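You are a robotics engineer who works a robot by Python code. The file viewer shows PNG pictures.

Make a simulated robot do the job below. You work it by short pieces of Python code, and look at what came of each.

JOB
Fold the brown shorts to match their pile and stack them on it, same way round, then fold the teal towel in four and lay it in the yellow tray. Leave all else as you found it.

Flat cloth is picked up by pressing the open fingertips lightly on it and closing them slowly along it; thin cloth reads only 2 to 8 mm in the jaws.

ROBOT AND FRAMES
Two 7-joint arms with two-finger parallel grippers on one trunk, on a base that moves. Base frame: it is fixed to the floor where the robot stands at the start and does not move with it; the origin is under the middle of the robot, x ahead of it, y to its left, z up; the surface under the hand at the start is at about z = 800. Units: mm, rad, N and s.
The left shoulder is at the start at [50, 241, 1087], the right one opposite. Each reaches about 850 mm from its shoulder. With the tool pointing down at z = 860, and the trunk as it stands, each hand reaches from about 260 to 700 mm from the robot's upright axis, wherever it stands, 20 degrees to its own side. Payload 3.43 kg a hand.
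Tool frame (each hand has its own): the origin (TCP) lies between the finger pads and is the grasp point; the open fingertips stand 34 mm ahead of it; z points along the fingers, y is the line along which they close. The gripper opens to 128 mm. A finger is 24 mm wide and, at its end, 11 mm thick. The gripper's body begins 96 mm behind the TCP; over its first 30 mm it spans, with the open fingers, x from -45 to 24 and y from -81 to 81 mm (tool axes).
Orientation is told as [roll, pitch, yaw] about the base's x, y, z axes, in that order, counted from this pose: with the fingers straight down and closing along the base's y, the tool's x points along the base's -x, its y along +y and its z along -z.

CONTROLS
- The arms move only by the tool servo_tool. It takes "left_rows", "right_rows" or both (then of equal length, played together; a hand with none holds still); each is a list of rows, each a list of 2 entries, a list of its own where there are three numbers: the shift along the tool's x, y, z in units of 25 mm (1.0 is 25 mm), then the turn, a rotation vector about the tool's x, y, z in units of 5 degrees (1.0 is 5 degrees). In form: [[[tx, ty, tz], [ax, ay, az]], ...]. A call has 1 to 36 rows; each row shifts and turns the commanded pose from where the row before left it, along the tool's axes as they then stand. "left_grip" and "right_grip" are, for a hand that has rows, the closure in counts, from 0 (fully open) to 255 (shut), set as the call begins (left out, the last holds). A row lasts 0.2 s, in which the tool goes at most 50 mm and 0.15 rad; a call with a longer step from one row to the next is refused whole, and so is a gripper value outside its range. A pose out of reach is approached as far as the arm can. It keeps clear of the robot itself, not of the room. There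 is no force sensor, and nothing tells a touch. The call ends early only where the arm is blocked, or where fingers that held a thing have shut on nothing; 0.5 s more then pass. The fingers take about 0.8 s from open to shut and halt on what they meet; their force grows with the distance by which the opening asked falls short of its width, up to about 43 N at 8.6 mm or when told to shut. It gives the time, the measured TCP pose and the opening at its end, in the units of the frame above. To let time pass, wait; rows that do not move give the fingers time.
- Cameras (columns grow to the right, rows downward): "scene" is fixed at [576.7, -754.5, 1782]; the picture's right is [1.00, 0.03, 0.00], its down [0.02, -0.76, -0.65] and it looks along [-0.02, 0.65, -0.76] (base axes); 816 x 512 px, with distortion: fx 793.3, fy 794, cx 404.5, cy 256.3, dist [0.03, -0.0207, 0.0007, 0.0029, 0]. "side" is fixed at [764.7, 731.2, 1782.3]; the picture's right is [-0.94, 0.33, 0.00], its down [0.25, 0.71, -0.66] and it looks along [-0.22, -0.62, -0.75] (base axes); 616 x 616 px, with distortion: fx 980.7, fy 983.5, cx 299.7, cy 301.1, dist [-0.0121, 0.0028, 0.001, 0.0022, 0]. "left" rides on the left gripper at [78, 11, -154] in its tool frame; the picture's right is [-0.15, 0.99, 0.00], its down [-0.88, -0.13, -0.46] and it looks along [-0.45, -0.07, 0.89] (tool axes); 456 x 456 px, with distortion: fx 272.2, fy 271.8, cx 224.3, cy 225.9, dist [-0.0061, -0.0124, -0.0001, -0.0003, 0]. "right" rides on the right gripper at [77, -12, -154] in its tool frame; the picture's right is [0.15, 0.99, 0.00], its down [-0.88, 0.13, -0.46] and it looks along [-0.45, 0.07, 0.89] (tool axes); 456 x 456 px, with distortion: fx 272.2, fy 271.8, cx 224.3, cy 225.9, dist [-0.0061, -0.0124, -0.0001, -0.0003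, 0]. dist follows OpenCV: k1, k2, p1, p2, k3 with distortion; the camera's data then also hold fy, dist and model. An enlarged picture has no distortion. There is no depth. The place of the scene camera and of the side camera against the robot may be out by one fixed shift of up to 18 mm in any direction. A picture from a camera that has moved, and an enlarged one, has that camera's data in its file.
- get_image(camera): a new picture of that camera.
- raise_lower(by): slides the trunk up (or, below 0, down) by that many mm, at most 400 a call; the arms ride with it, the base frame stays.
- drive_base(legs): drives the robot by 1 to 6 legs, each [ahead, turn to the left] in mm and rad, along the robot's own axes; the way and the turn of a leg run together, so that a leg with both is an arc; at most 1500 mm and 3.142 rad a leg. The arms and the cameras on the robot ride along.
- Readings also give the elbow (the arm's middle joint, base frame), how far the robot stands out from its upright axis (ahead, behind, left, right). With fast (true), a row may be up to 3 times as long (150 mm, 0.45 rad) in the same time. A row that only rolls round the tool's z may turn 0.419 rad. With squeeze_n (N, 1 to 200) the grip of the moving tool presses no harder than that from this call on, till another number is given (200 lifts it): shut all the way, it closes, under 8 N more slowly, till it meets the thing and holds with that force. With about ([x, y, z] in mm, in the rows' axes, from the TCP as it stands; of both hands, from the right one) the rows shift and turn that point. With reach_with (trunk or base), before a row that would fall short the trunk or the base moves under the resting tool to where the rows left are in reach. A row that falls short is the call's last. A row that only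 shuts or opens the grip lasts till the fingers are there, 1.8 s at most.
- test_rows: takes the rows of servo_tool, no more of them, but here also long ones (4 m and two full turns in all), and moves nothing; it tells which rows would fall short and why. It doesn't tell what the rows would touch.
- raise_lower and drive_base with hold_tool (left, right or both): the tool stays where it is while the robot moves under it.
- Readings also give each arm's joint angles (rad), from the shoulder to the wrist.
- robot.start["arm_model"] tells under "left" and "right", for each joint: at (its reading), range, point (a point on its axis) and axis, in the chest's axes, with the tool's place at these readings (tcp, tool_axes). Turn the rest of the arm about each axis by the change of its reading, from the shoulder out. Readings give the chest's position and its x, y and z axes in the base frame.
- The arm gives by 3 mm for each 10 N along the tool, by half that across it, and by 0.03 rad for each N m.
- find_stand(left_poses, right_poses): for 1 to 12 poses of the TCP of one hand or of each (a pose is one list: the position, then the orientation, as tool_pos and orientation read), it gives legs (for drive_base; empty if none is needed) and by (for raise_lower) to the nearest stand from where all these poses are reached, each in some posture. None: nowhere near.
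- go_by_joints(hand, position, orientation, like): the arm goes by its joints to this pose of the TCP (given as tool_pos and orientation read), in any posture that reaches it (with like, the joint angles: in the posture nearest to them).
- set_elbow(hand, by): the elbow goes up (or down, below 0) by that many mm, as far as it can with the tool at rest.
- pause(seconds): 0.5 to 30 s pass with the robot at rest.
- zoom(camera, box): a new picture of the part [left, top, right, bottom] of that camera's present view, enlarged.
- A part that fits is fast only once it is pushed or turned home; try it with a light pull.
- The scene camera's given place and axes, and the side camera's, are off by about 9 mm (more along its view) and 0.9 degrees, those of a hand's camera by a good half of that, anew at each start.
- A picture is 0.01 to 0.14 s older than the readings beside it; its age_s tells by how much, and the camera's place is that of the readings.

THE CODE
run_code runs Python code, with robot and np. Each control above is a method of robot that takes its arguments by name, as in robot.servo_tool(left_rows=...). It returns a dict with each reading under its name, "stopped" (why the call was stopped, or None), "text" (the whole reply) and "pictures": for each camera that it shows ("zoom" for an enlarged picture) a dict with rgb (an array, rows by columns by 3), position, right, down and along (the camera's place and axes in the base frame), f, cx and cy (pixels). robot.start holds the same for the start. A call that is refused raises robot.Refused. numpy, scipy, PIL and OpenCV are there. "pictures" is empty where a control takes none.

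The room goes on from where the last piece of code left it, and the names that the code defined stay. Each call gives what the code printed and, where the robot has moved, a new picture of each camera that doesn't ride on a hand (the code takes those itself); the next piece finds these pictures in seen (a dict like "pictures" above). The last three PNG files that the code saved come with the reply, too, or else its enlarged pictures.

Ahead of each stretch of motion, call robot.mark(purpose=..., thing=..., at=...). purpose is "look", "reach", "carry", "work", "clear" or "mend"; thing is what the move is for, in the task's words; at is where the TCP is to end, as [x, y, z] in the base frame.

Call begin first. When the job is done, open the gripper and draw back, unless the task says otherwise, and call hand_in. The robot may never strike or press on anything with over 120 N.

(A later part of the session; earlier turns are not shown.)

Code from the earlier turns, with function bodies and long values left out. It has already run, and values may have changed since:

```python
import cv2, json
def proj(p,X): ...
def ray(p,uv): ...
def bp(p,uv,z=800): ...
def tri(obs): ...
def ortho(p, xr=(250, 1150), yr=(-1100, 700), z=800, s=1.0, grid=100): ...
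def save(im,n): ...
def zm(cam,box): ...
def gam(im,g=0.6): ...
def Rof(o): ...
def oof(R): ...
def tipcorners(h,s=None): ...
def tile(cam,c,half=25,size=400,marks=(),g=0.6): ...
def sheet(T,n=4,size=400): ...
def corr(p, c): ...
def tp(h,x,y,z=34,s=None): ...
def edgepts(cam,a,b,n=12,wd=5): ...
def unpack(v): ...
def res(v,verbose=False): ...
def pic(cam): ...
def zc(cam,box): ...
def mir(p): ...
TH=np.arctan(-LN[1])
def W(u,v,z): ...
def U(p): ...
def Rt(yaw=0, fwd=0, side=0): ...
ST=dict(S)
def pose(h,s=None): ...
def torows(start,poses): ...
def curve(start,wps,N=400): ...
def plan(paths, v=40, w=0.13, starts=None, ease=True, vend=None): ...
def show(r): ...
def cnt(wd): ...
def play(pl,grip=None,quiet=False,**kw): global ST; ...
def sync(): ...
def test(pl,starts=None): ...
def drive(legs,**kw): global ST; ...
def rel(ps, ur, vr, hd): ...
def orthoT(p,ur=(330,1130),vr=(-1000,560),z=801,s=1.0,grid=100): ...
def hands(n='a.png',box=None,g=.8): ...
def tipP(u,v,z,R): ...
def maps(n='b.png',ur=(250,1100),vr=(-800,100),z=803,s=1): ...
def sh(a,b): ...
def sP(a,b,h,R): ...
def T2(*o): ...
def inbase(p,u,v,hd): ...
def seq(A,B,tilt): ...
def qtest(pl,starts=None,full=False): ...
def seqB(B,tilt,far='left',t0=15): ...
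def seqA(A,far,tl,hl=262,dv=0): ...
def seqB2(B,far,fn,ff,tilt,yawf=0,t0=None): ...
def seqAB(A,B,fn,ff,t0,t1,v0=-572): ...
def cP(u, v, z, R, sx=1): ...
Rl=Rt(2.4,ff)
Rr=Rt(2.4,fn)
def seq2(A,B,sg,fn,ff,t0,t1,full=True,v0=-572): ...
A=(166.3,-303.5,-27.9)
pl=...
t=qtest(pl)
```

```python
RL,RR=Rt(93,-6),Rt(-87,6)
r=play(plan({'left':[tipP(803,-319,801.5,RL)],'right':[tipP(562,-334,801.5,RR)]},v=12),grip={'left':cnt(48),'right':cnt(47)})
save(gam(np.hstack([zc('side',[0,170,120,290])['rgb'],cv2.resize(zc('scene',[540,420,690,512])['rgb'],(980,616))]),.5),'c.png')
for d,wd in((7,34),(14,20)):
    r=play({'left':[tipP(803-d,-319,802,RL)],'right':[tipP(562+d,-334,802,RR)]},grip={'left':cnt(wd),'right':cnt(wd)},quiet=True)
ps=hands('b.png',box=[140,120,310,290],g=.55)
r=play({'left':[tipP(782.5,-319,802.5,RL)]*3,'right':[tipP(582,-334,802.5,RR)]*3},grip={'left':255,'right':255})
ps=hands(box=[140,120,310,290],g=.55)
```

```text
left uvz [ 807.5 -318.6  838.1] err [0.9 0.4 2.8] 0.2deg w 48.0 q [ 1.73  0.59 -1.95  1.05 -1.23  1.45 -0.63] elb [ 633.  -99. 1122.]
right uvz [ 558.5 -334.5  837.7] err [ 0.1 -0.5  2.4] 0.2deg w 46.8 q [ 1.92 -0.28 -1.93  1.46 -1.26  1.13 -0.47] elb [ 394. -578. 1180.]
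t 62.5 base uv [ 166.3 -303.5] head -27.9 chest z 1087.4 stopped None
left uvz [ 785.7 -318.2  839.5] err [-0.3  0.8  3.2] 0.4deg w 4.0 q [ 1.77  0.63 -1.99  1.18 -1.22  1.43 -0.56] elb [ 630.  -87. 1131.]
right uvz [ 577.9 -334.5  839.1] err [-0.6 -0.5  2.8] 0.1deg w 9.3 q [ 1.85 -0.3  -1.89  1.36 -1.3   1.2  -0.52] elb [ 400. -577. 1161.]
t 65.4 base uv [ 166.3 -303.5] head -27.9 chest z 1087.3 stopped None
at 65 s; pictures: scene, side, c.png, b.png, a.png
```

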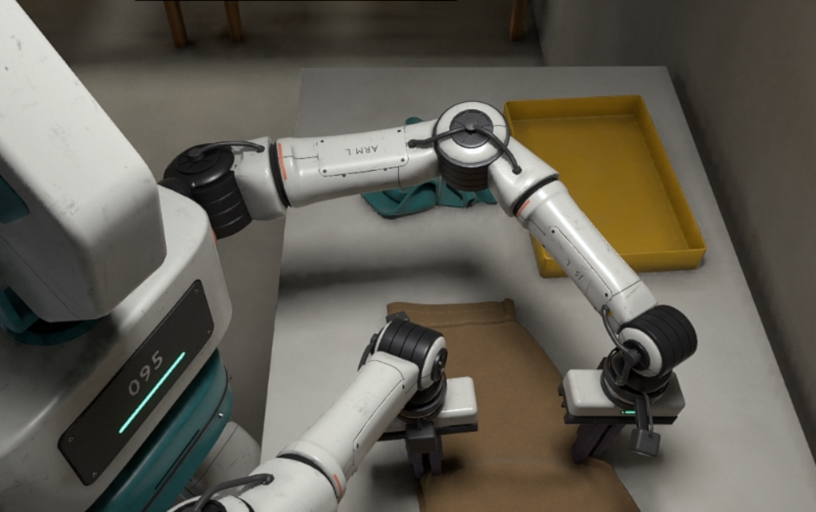

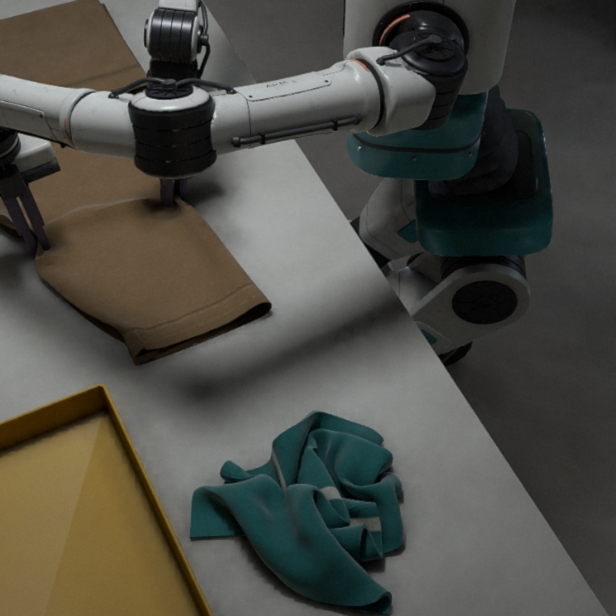

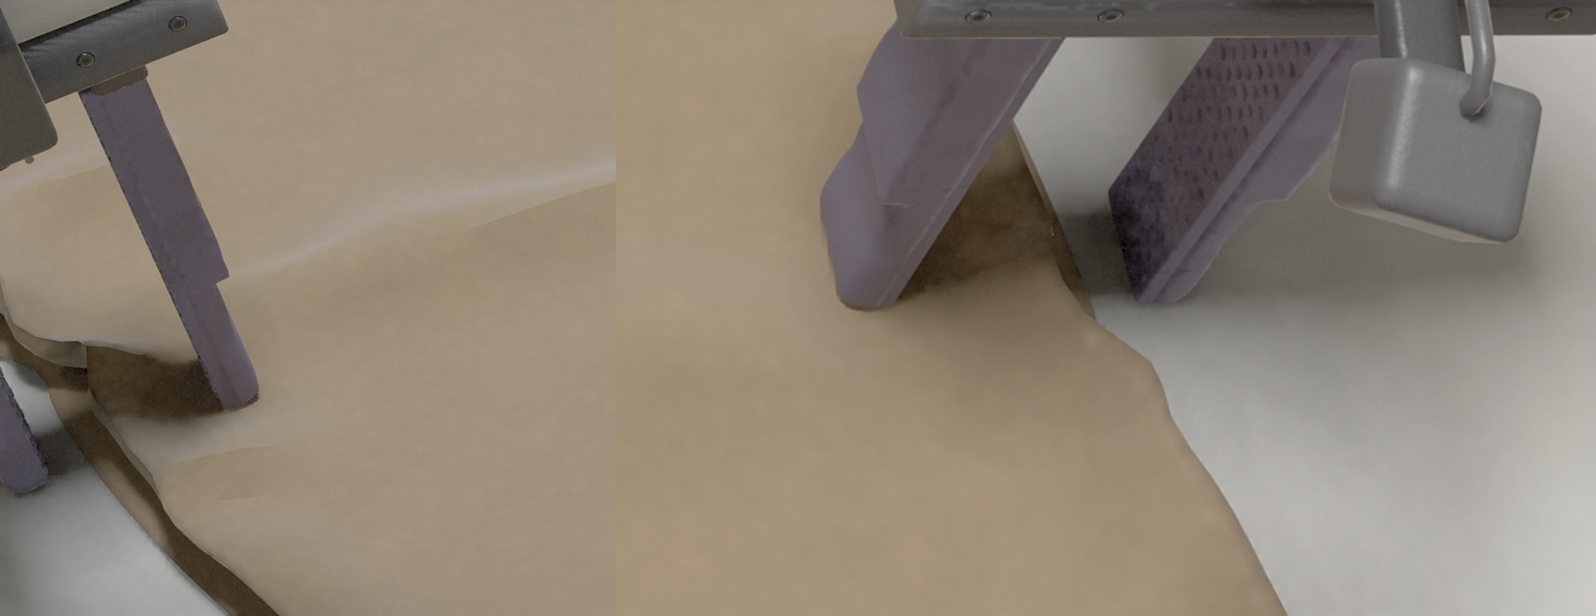

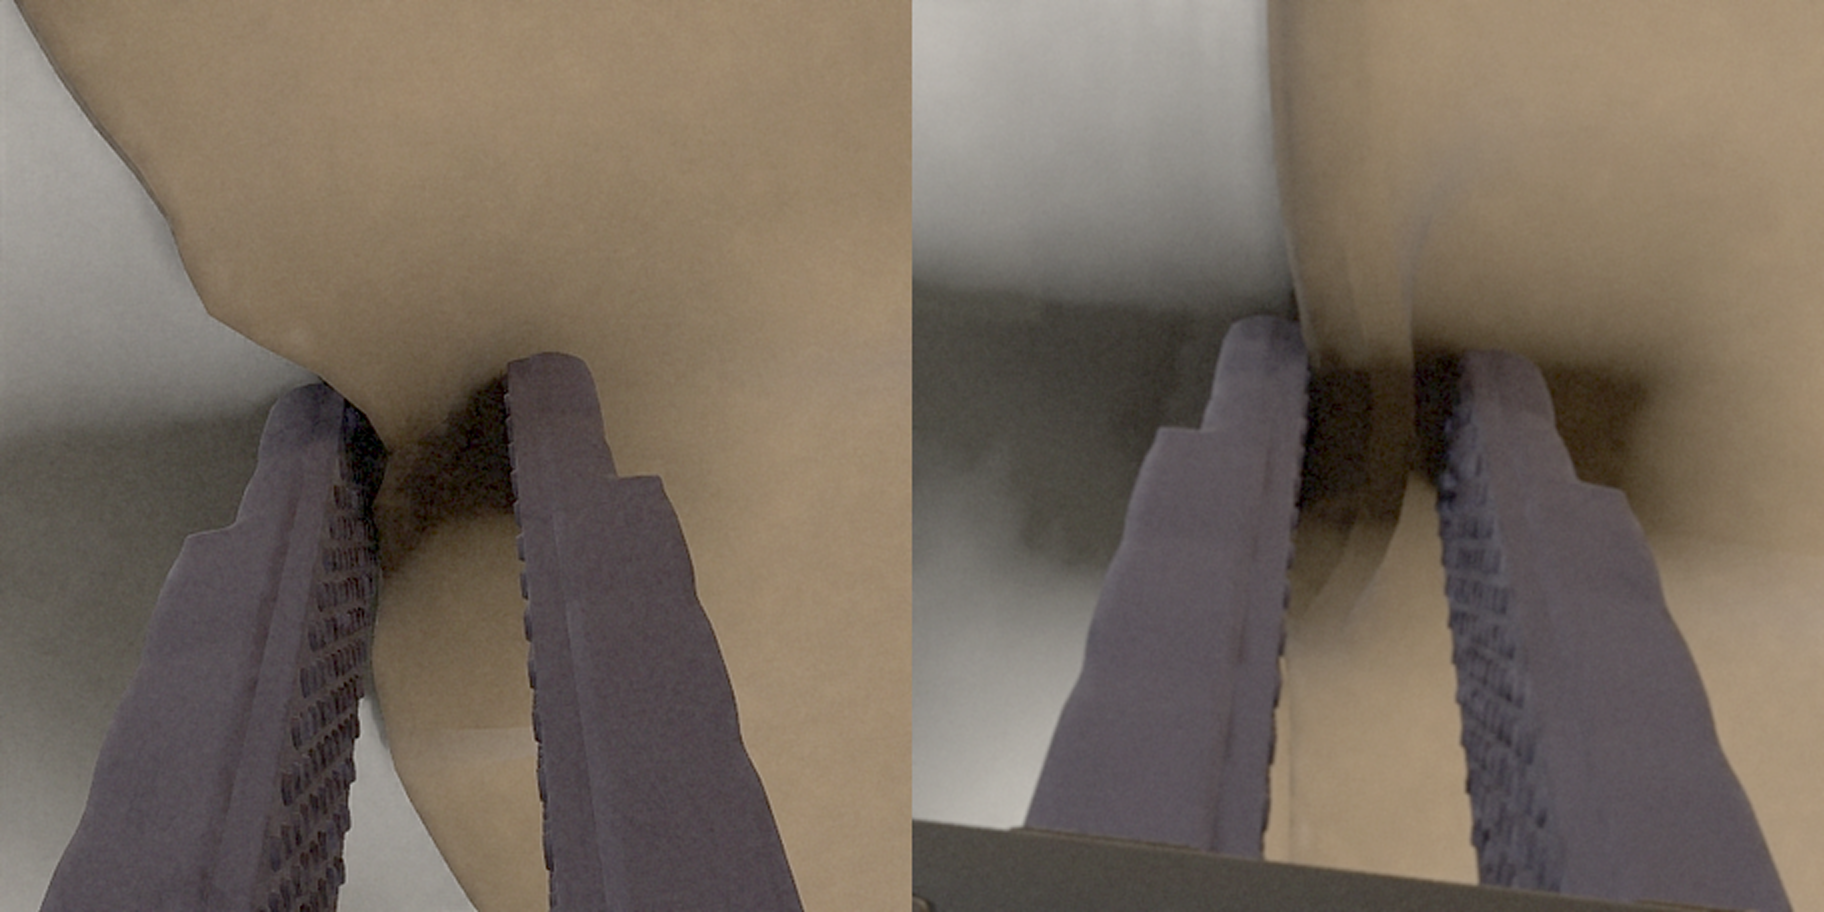

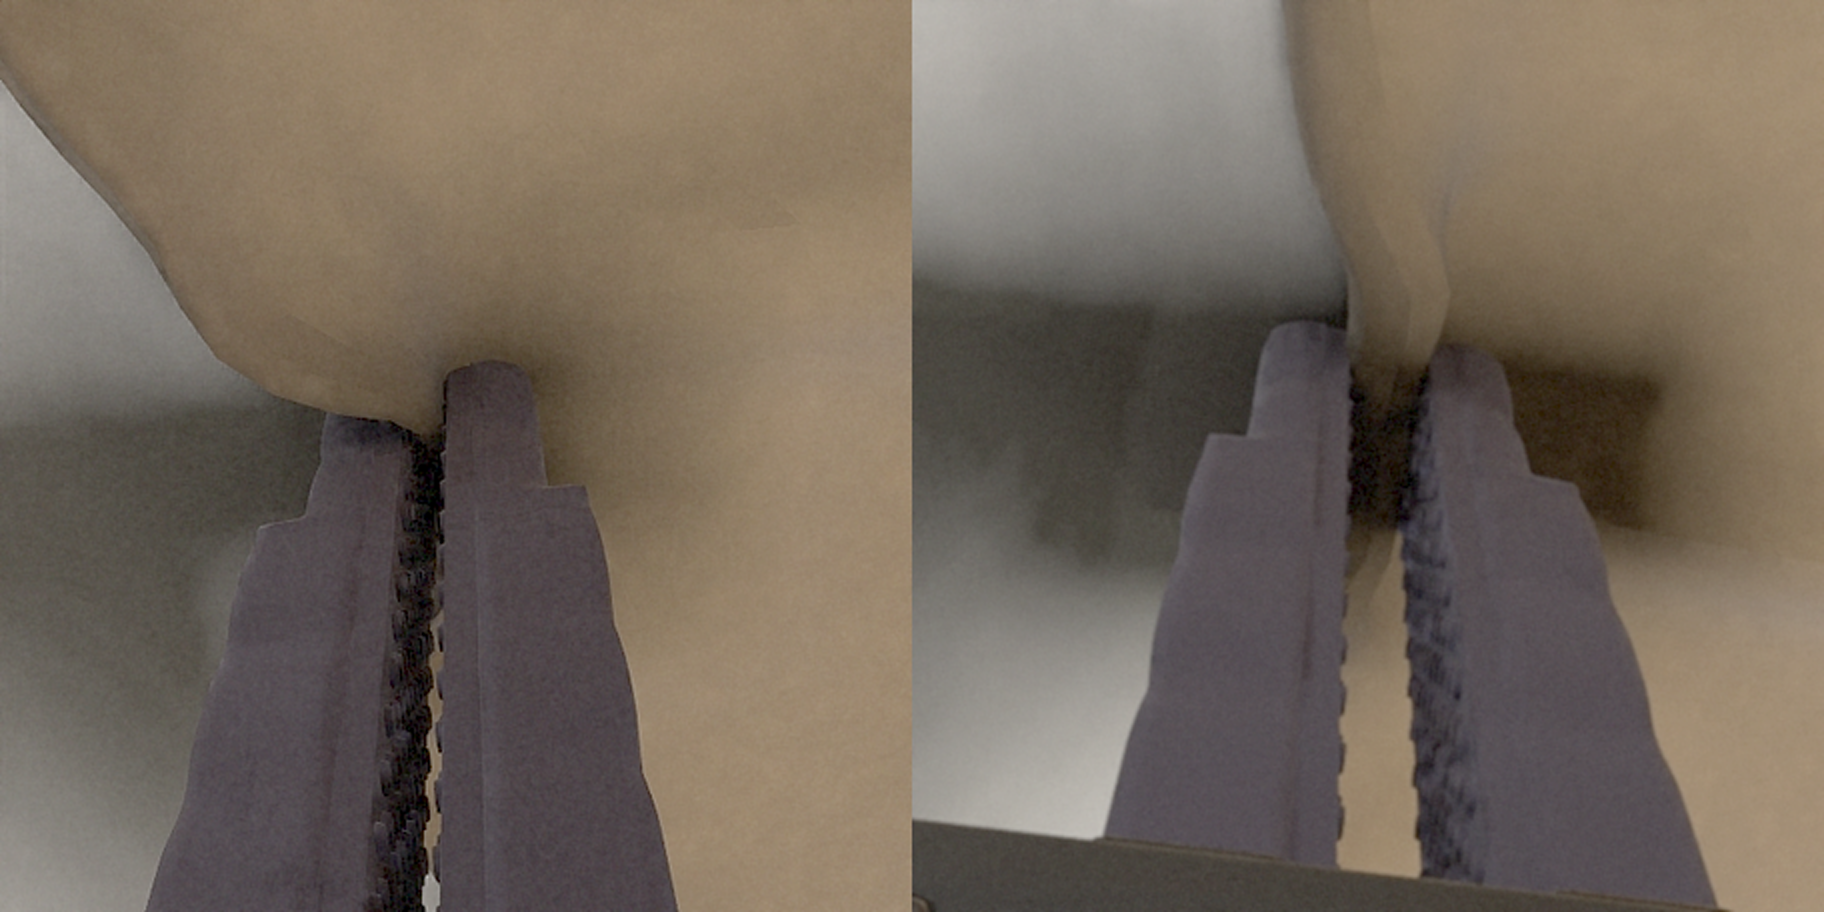

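```python
a=zc('side',[0,190,110,300])['rgb']
robot.mark(purpose='work',thing='brown shorts',at=tipP(783,-312,865,Rt(93,-3))[0].tolist())
r=play(plan({'left':[tipP(782.5,-312,865,Rt(93,-3,3))],'right':[tipP(581.5,-327,865,Rt(-87,9,3))]},v=18))
save(gam(np.hstack([a,zc('side',[0,160,140,300])['rgb'],zc('side',[0,100,290,390])['rgb']]),.5),'c.png')
ps=hands(g=.6)
```

```text
left uvz [ 784.6 -313.4  899.8] err [0.3 0.4 0.9] 0.3deg w 3.4 q [ 1.89  0.63 -1.98  1.24 -1.24  1.54 -0.5 ] elb [ 624.  -82. 1162.]
right uvz [ 576.  -329.2  899.8] err [-0.1 -0.4  1.3] 0.2deg w 8.4 q [ 1.95 -0.22 -1.78  1.44 -1.27  1.22 -0.5 ] elb [ 388. -593. 1193.]
t 67.2 base uv [ 166.3 -303.5] head -27.9 chest z 1087.2 stopped None
at 67 s; pictures: scene, side, c.png, a.png
```

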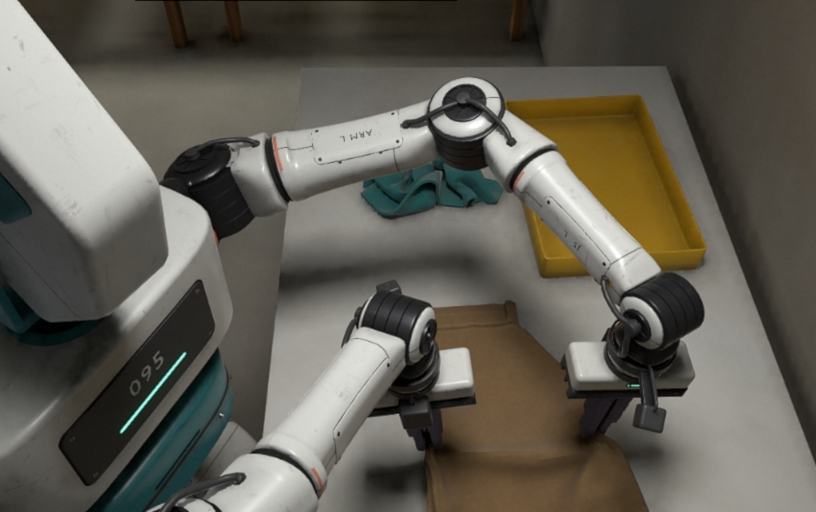

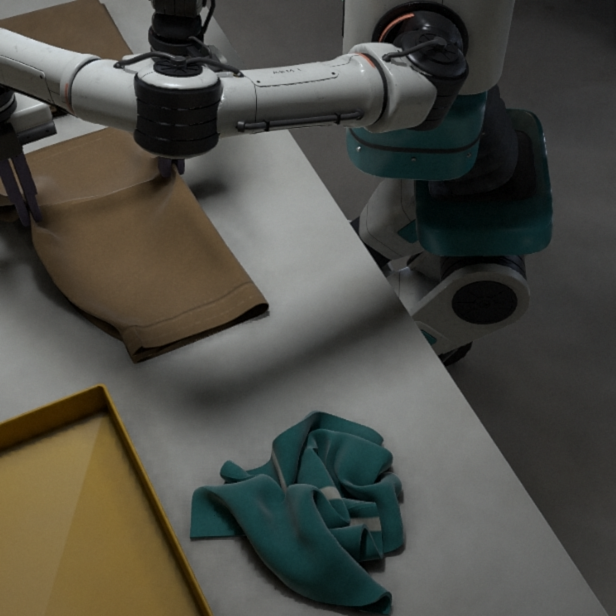

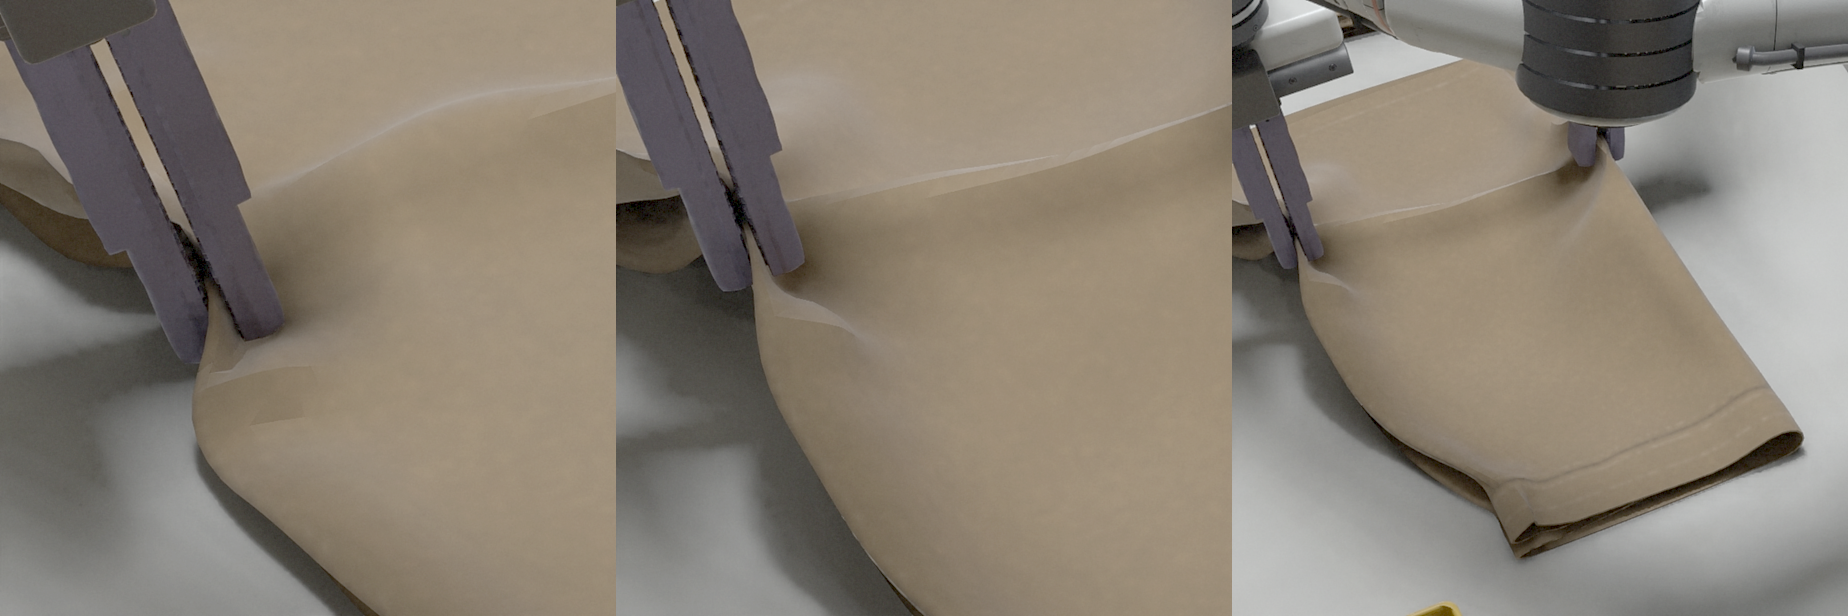

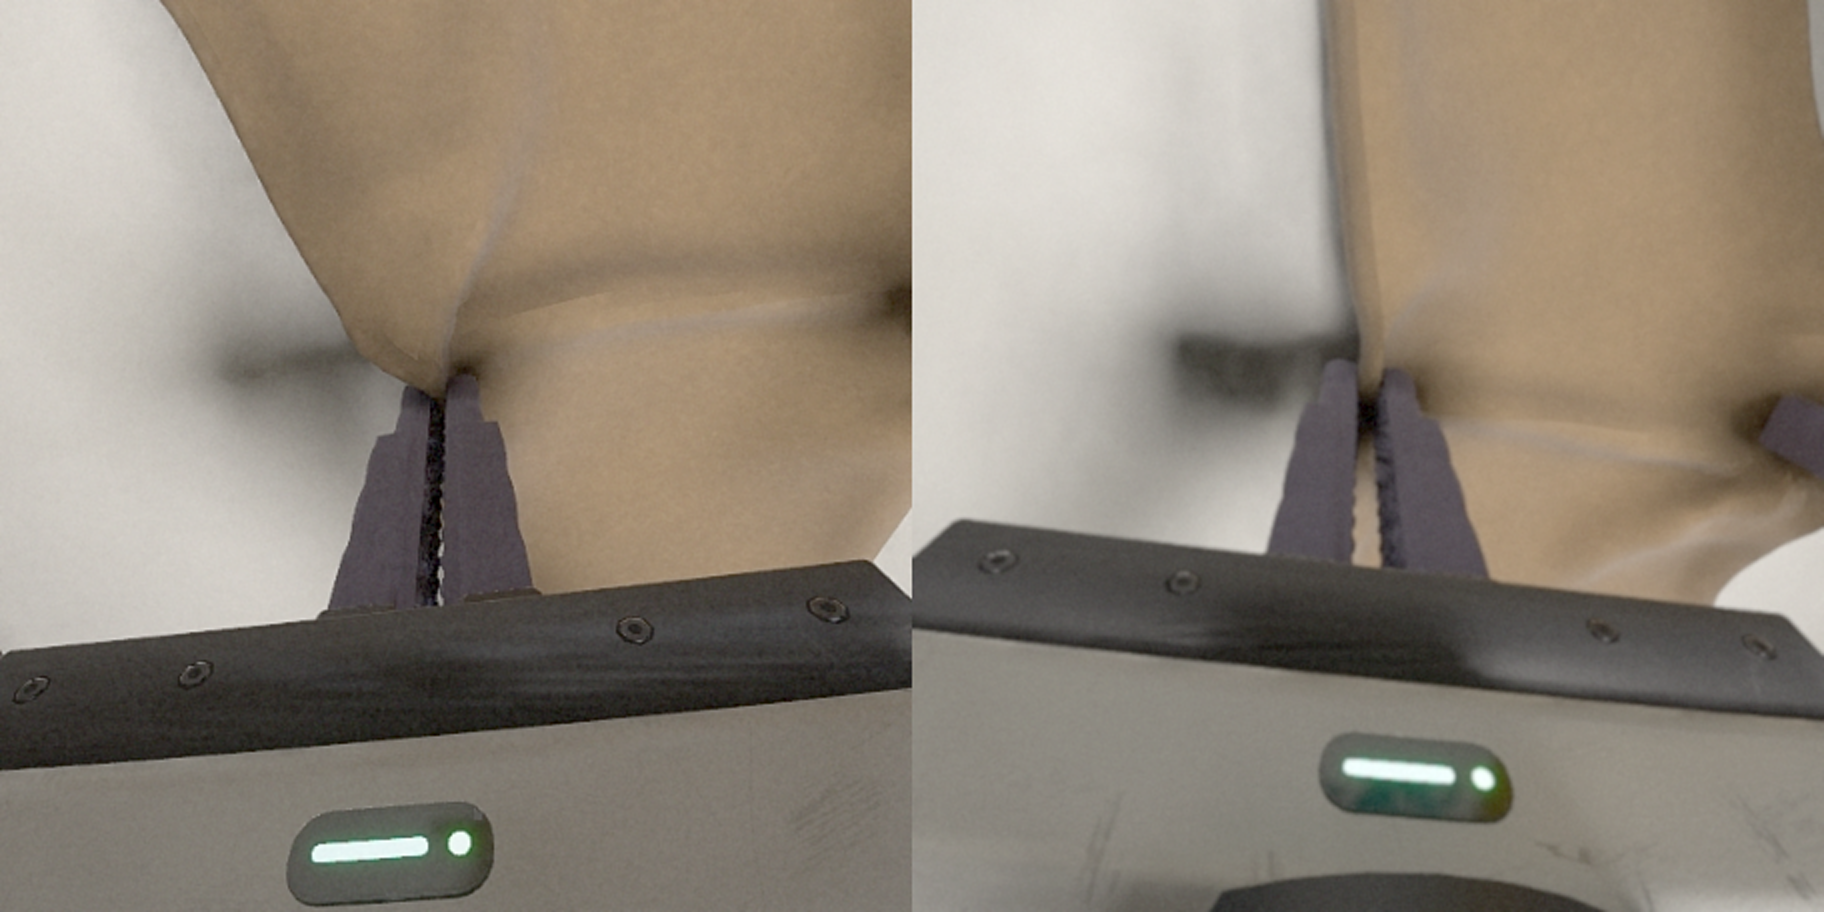

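```python
r=play(plan({'left':[tipP(781,-296,955,Rt(92,2,12))],'right':[tipP(579,-307,955,Rt(-88,14,12))]},v=26))
save(gam(np.hstack([zc('side',[0,110,160,270])['rgb'],zc('side',[0,80,300,380])['rgb']]),.5),'c.png')
ps=hands(g=.6)
```

```text
left uvz [ 780.5 -302.5  988.7] err [0.7 0.6 0.5] 0.3deg w 3.4 q [ 2.05  0.56 -1.98  1.22 -1.28  1.75 -0.49] elb [ 611.  -98. 1206.]
right uvz [ 571.1 -314.3  988.3] err [ 0.3 -0.4  1. ] 0.4deg w 8.4 q [ 2.04 -0.1  -1.62  1.52 -1.23  1.21 -0.44] elb [ 366. -622. 1226.]
t 69.2 base uv [ 166.3 -303.5] head -27.9 chest z 1087.2 stopped None
at 69 s; pictures: scene, side, c.png, a.png
```

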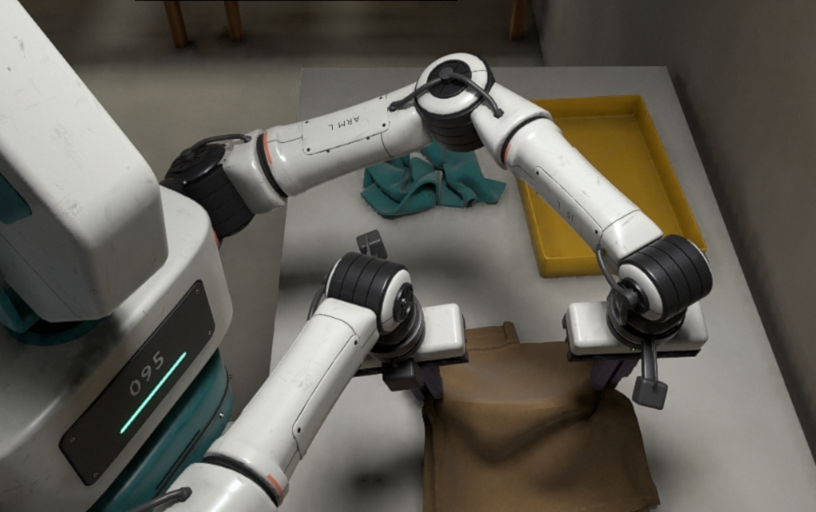

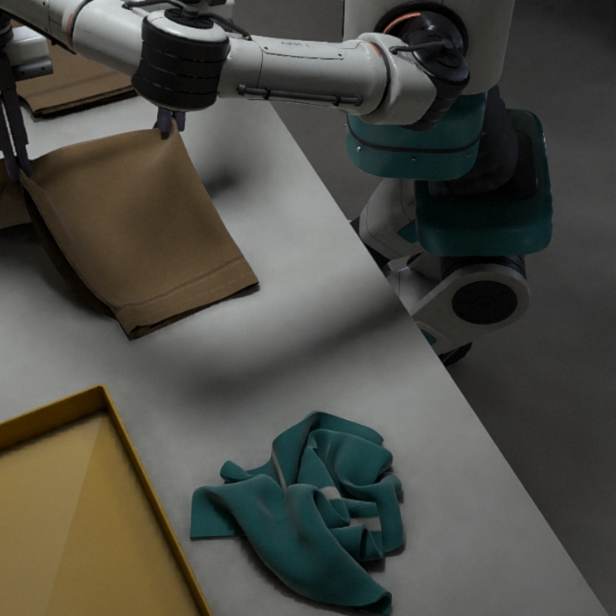

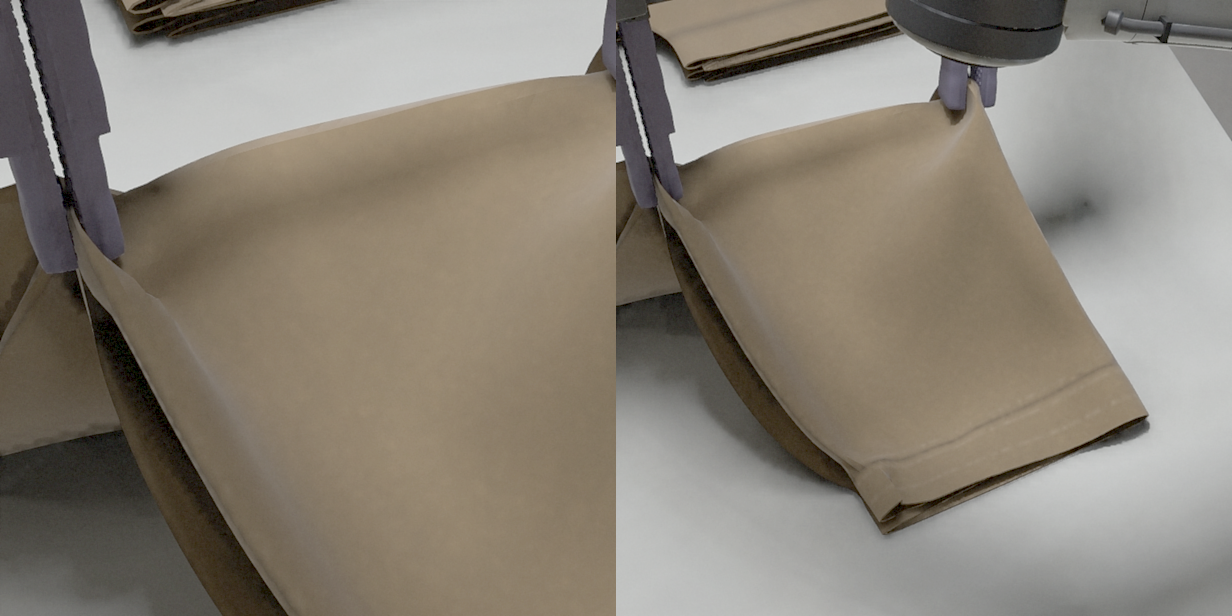

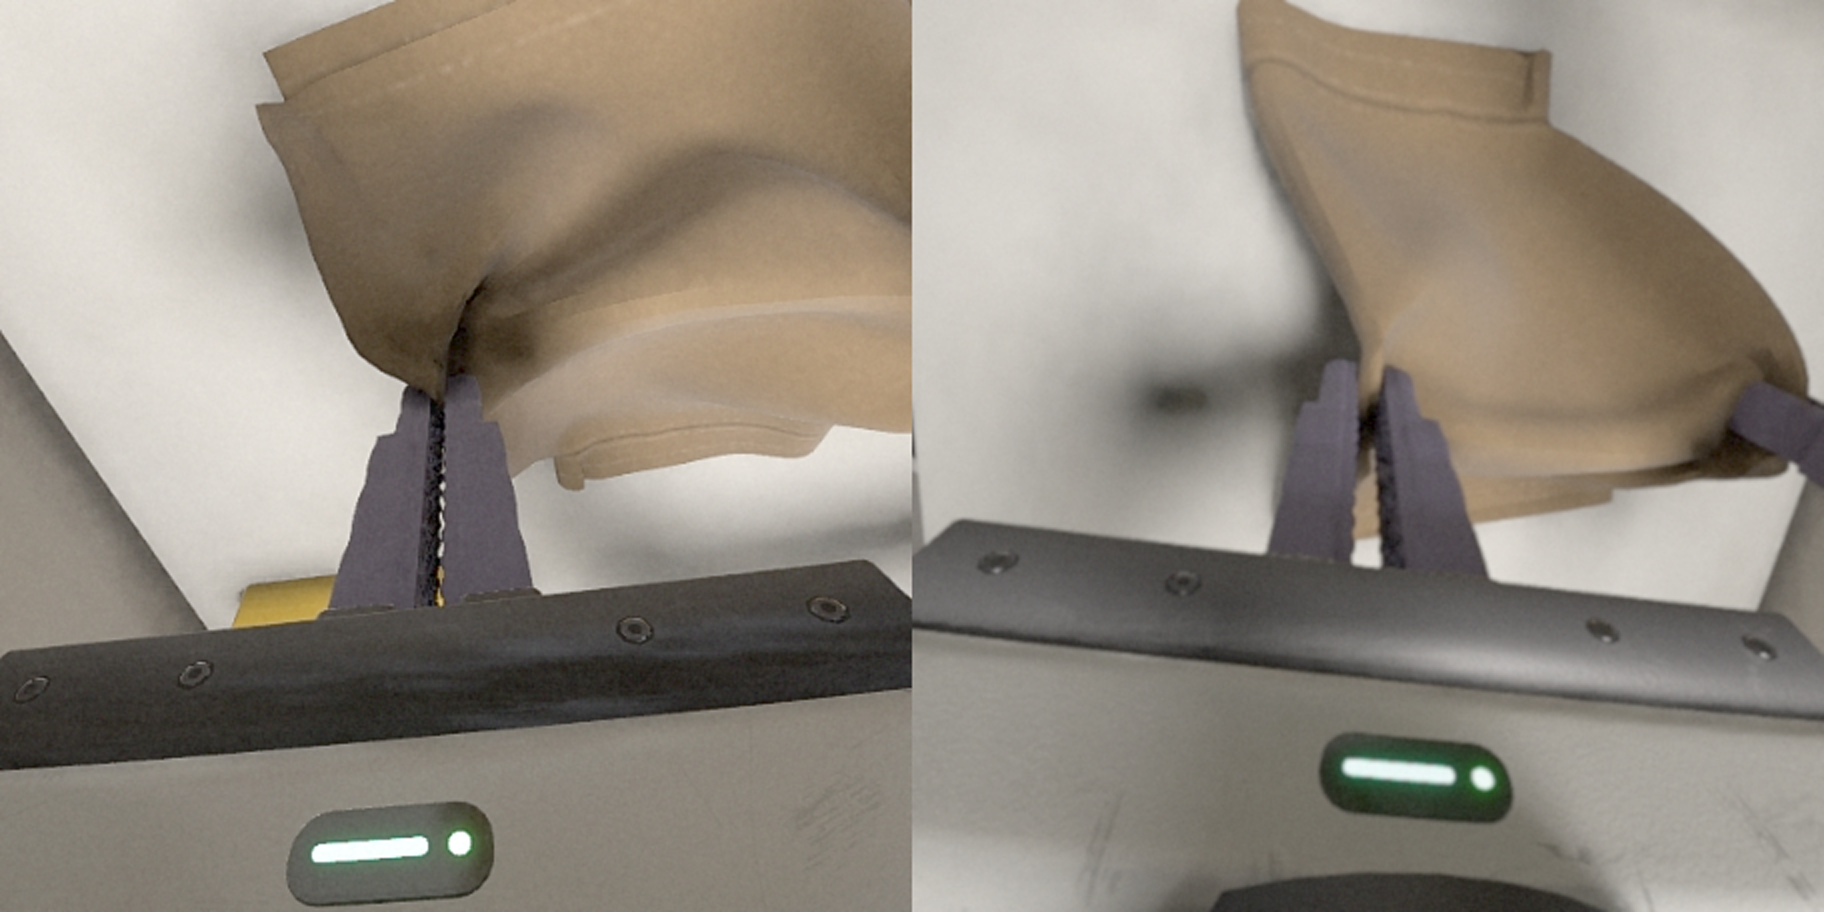

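```python
B=(166,-645,-30);fn,ff=20,8
def lay(B=None,v0=-570):
    f=(lambda p: rel(p,*B)) if B else (lambda p:p)
    L_=[];R_=[]
    for v,z,t in[(v0,1098,28),(-710,952,14),(-855,843,0)]:
        L_.append(f(tipP(778,v,z,Rt(90,ff,t))));R_.append(f(tipP(570,v,z,Rt(-90,fn,t))))
    return L_,R_
L_,R_=lay(B)
print(qtest(plan({'left':L_,'right':R_})))
pl=plan({'left':L_[:1],'right':R_[:1]},v=28)
t=qtest(pl);print(t)
if t=='OK':
    robot.mark(purpose='carry',thing='brown shorts',at=tipP(778,-855,843,Rt(90,ff))[0].tolist())
    r=play(pl)
    ps=hands(g=.6)
    save(gam(zc('side',[0,0,320,320])['rgb'],.5),'c.png')
```

```text
OK
OK
left uvz [ 770.9 -222.  1127.7] err [-0.1  0.  -0. ] 0.3deg w 3.4 q [ 2.38  0.48 -2.22  1.16 -1.26  2.01 -0.71] elb [ 564.  -97. 1284.]
right uvz [ 556.2 -228.8 1126.8] err [-0.   0.3  0.6] 0.2deg w 8.4 q [ 2.17 -0.15 -1.38  1.4  -1.13  1.17 -0.33] elb [ 350. -600. 1261.]
t 72.0 base uv [ 166.3 -303.5] head -27.9 chest z 1086.7 stopped None
at 73 s; pictures: scene, side, a.png, c.png
```

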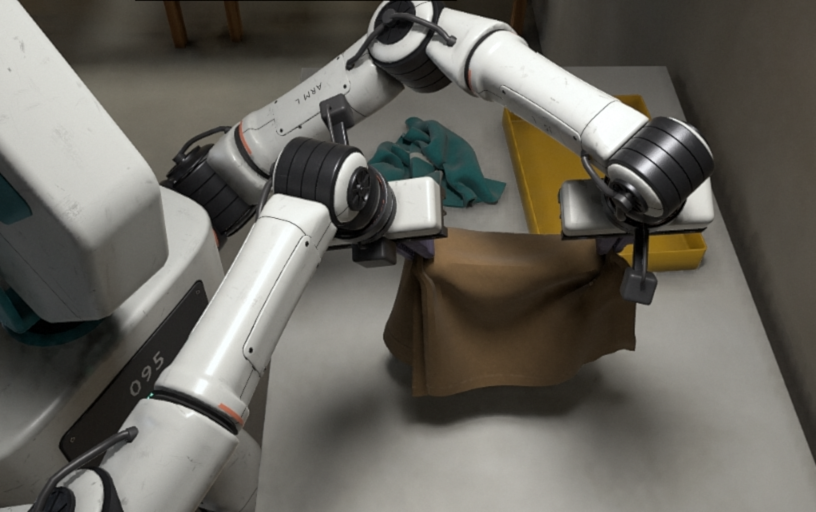

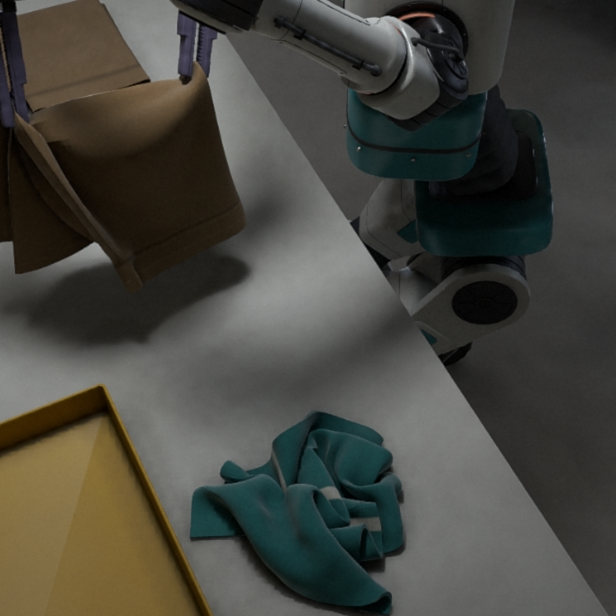

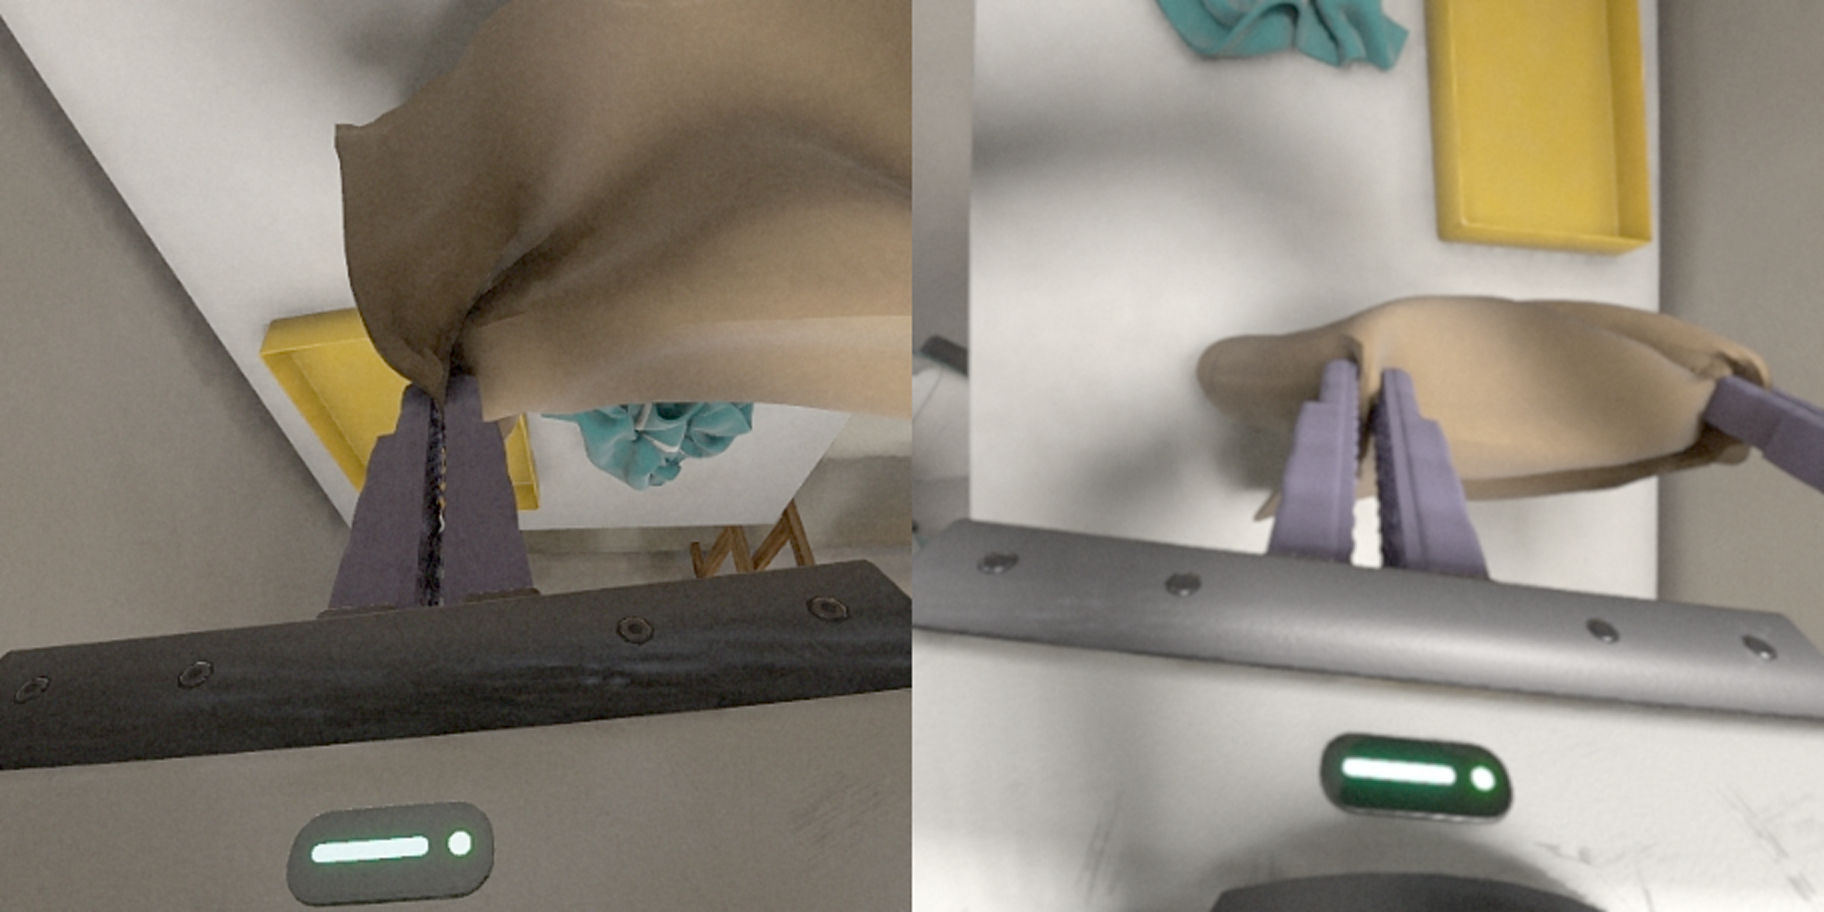

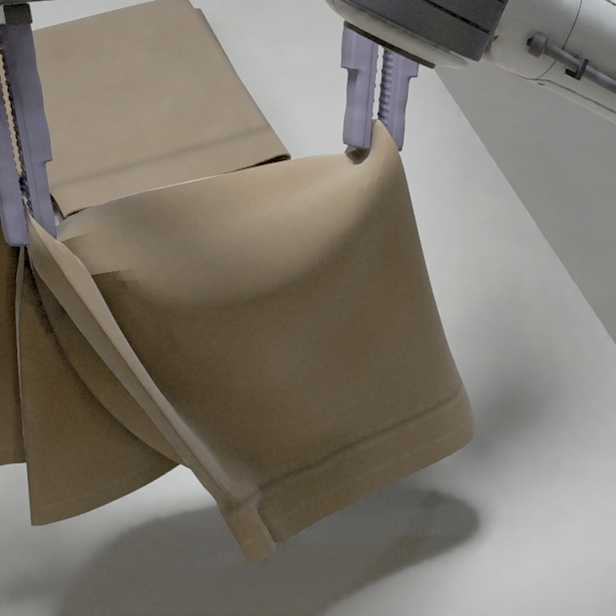

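```python
hd=ST['robot x, y, heading'][2]-TH
drive([[0,-np.pi/2-hd],[341,0],[0,np.radians(60)]])
L_,R_=lay()
print(qtest(plan({'left':L_[1:],'right':R_[1:]})))
ps=hands(g=.6)
save(gam(zc('side',[0,0,220,220])['rgb'],.5),'c.png')
```

```text
left uvz [ 768.2 -405.9 1127.8] err [0. 0. 0.] 0.0deg w 3.4 q [ 2.38  0.48 -2.22  1.16 -1.26  2.01 -0.71] elb [ 608. -224. 1284.]
right uvz [ 561.5 -348.3 1126.3] err [0. 0. 0.] 0.0deg w 8.4 q [ 2.17 -0.15 -1.38  1.4  -1.13  1.17 -0.33] elb [ 254. -640. 1261.]
t 81.4 base uv [ 167.6 -303.4] head -45.3 chest z 1086.7 stopped stopped in leg 1: the robot was blocked (the scanner: something stands in the base's way); the commanded pose is now the measured one
l 6-14/16 joint 6 30.0
at 82 s; pictures: scene, side, a.png, c.png
```

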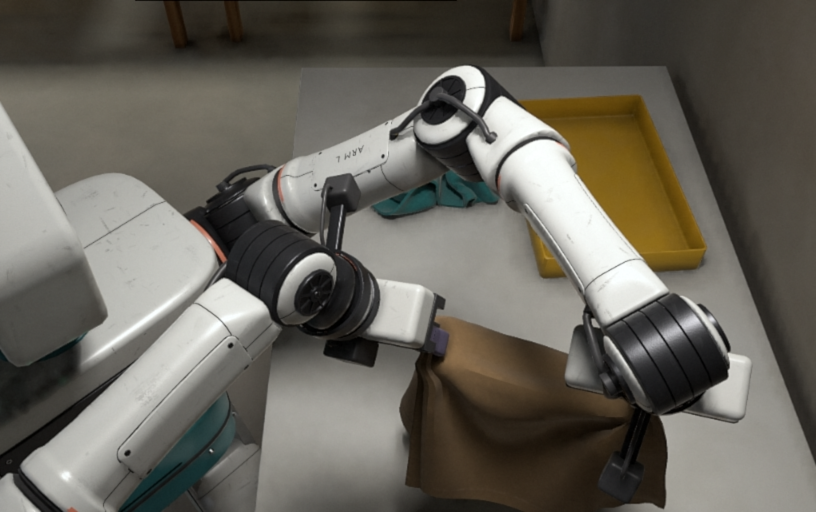

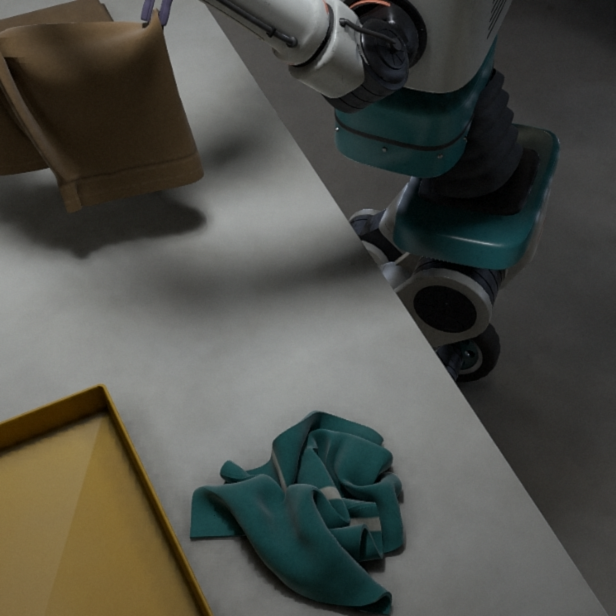

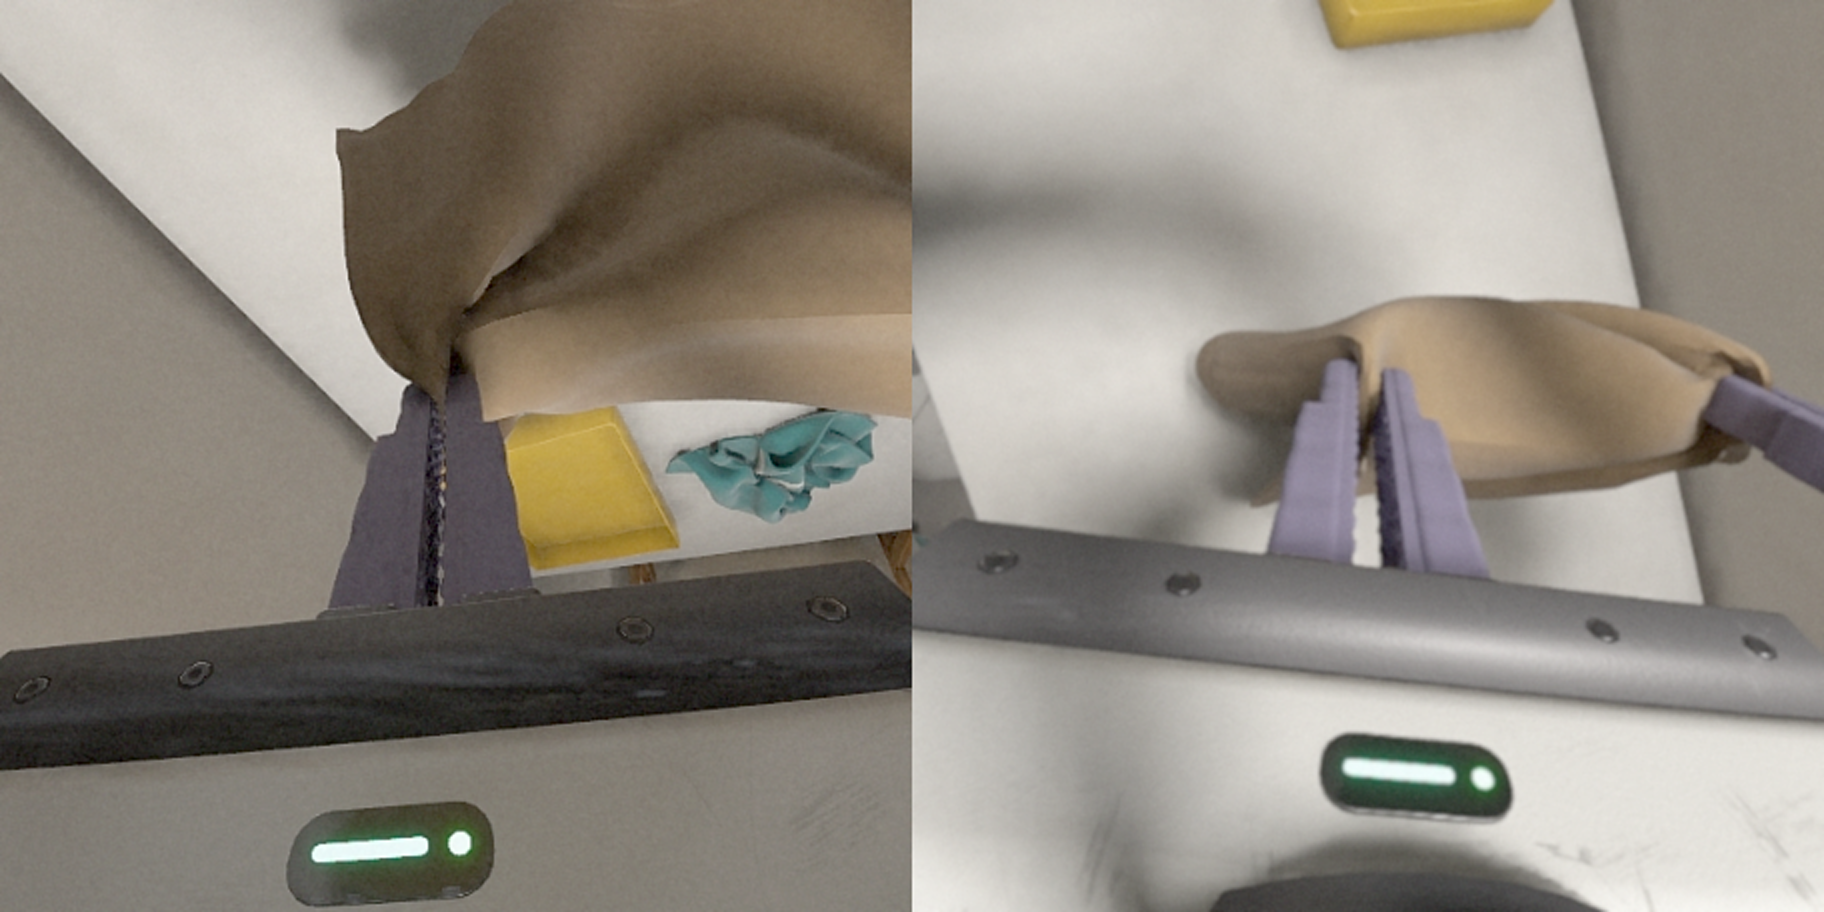

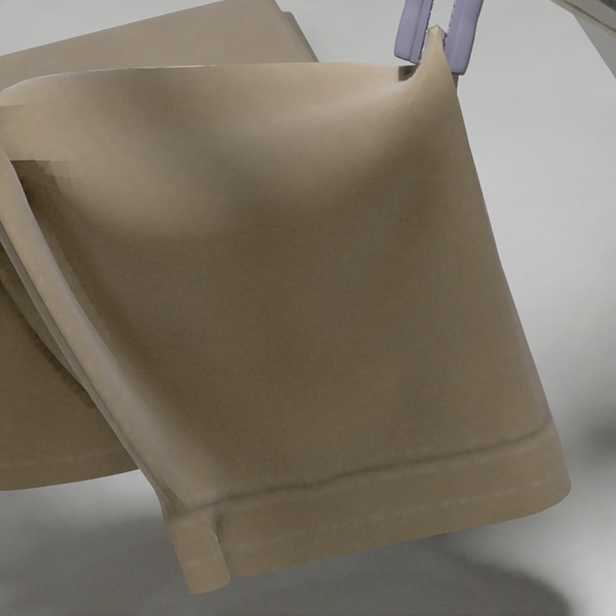

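```python
hd=ST['robot x, y, heading'][2]-TH
robot.mark(purpose='carry',thing='brown shorts',at=tipP(778,-855,843,Rt(90,ff))[0].tolist())
drive([[-90,0],[0,-np.pi/2-hd],[294,0],[130,np.radians(59)]])
L_,R_=lay()
print(qtest(plan({'left':L_[1:],'right':R_[1:]})))
ps=hands(g=.6)
save(gam(zc('side',[0,0,220,220])['rgb'],.5),'c.png')
```

```text
left uvz [ 770.8 -600.1 1127.2] err [0. 0. 0.] 0.0deg w 3.4 q [ 2.38  0.48 -2.22  1.16 -1.27  2.01 -0.71] elb [ 573. -460. 1284.]
right uvz [ 556.9 -593.3 1125.9] err [0. 0. 0.] 0.0deg w 8.4 q [ 2.17 -0.15 -1.38  1.4  -1.13  1.17 -0.32] elb [ 327. -950. 1260.]
t 89.2 base uv [ 163.9 -642.2] head -31.6 chest z 1086.7 stopped None
OK
at 91 s; pictures: scene, side, a.png, c.png
```

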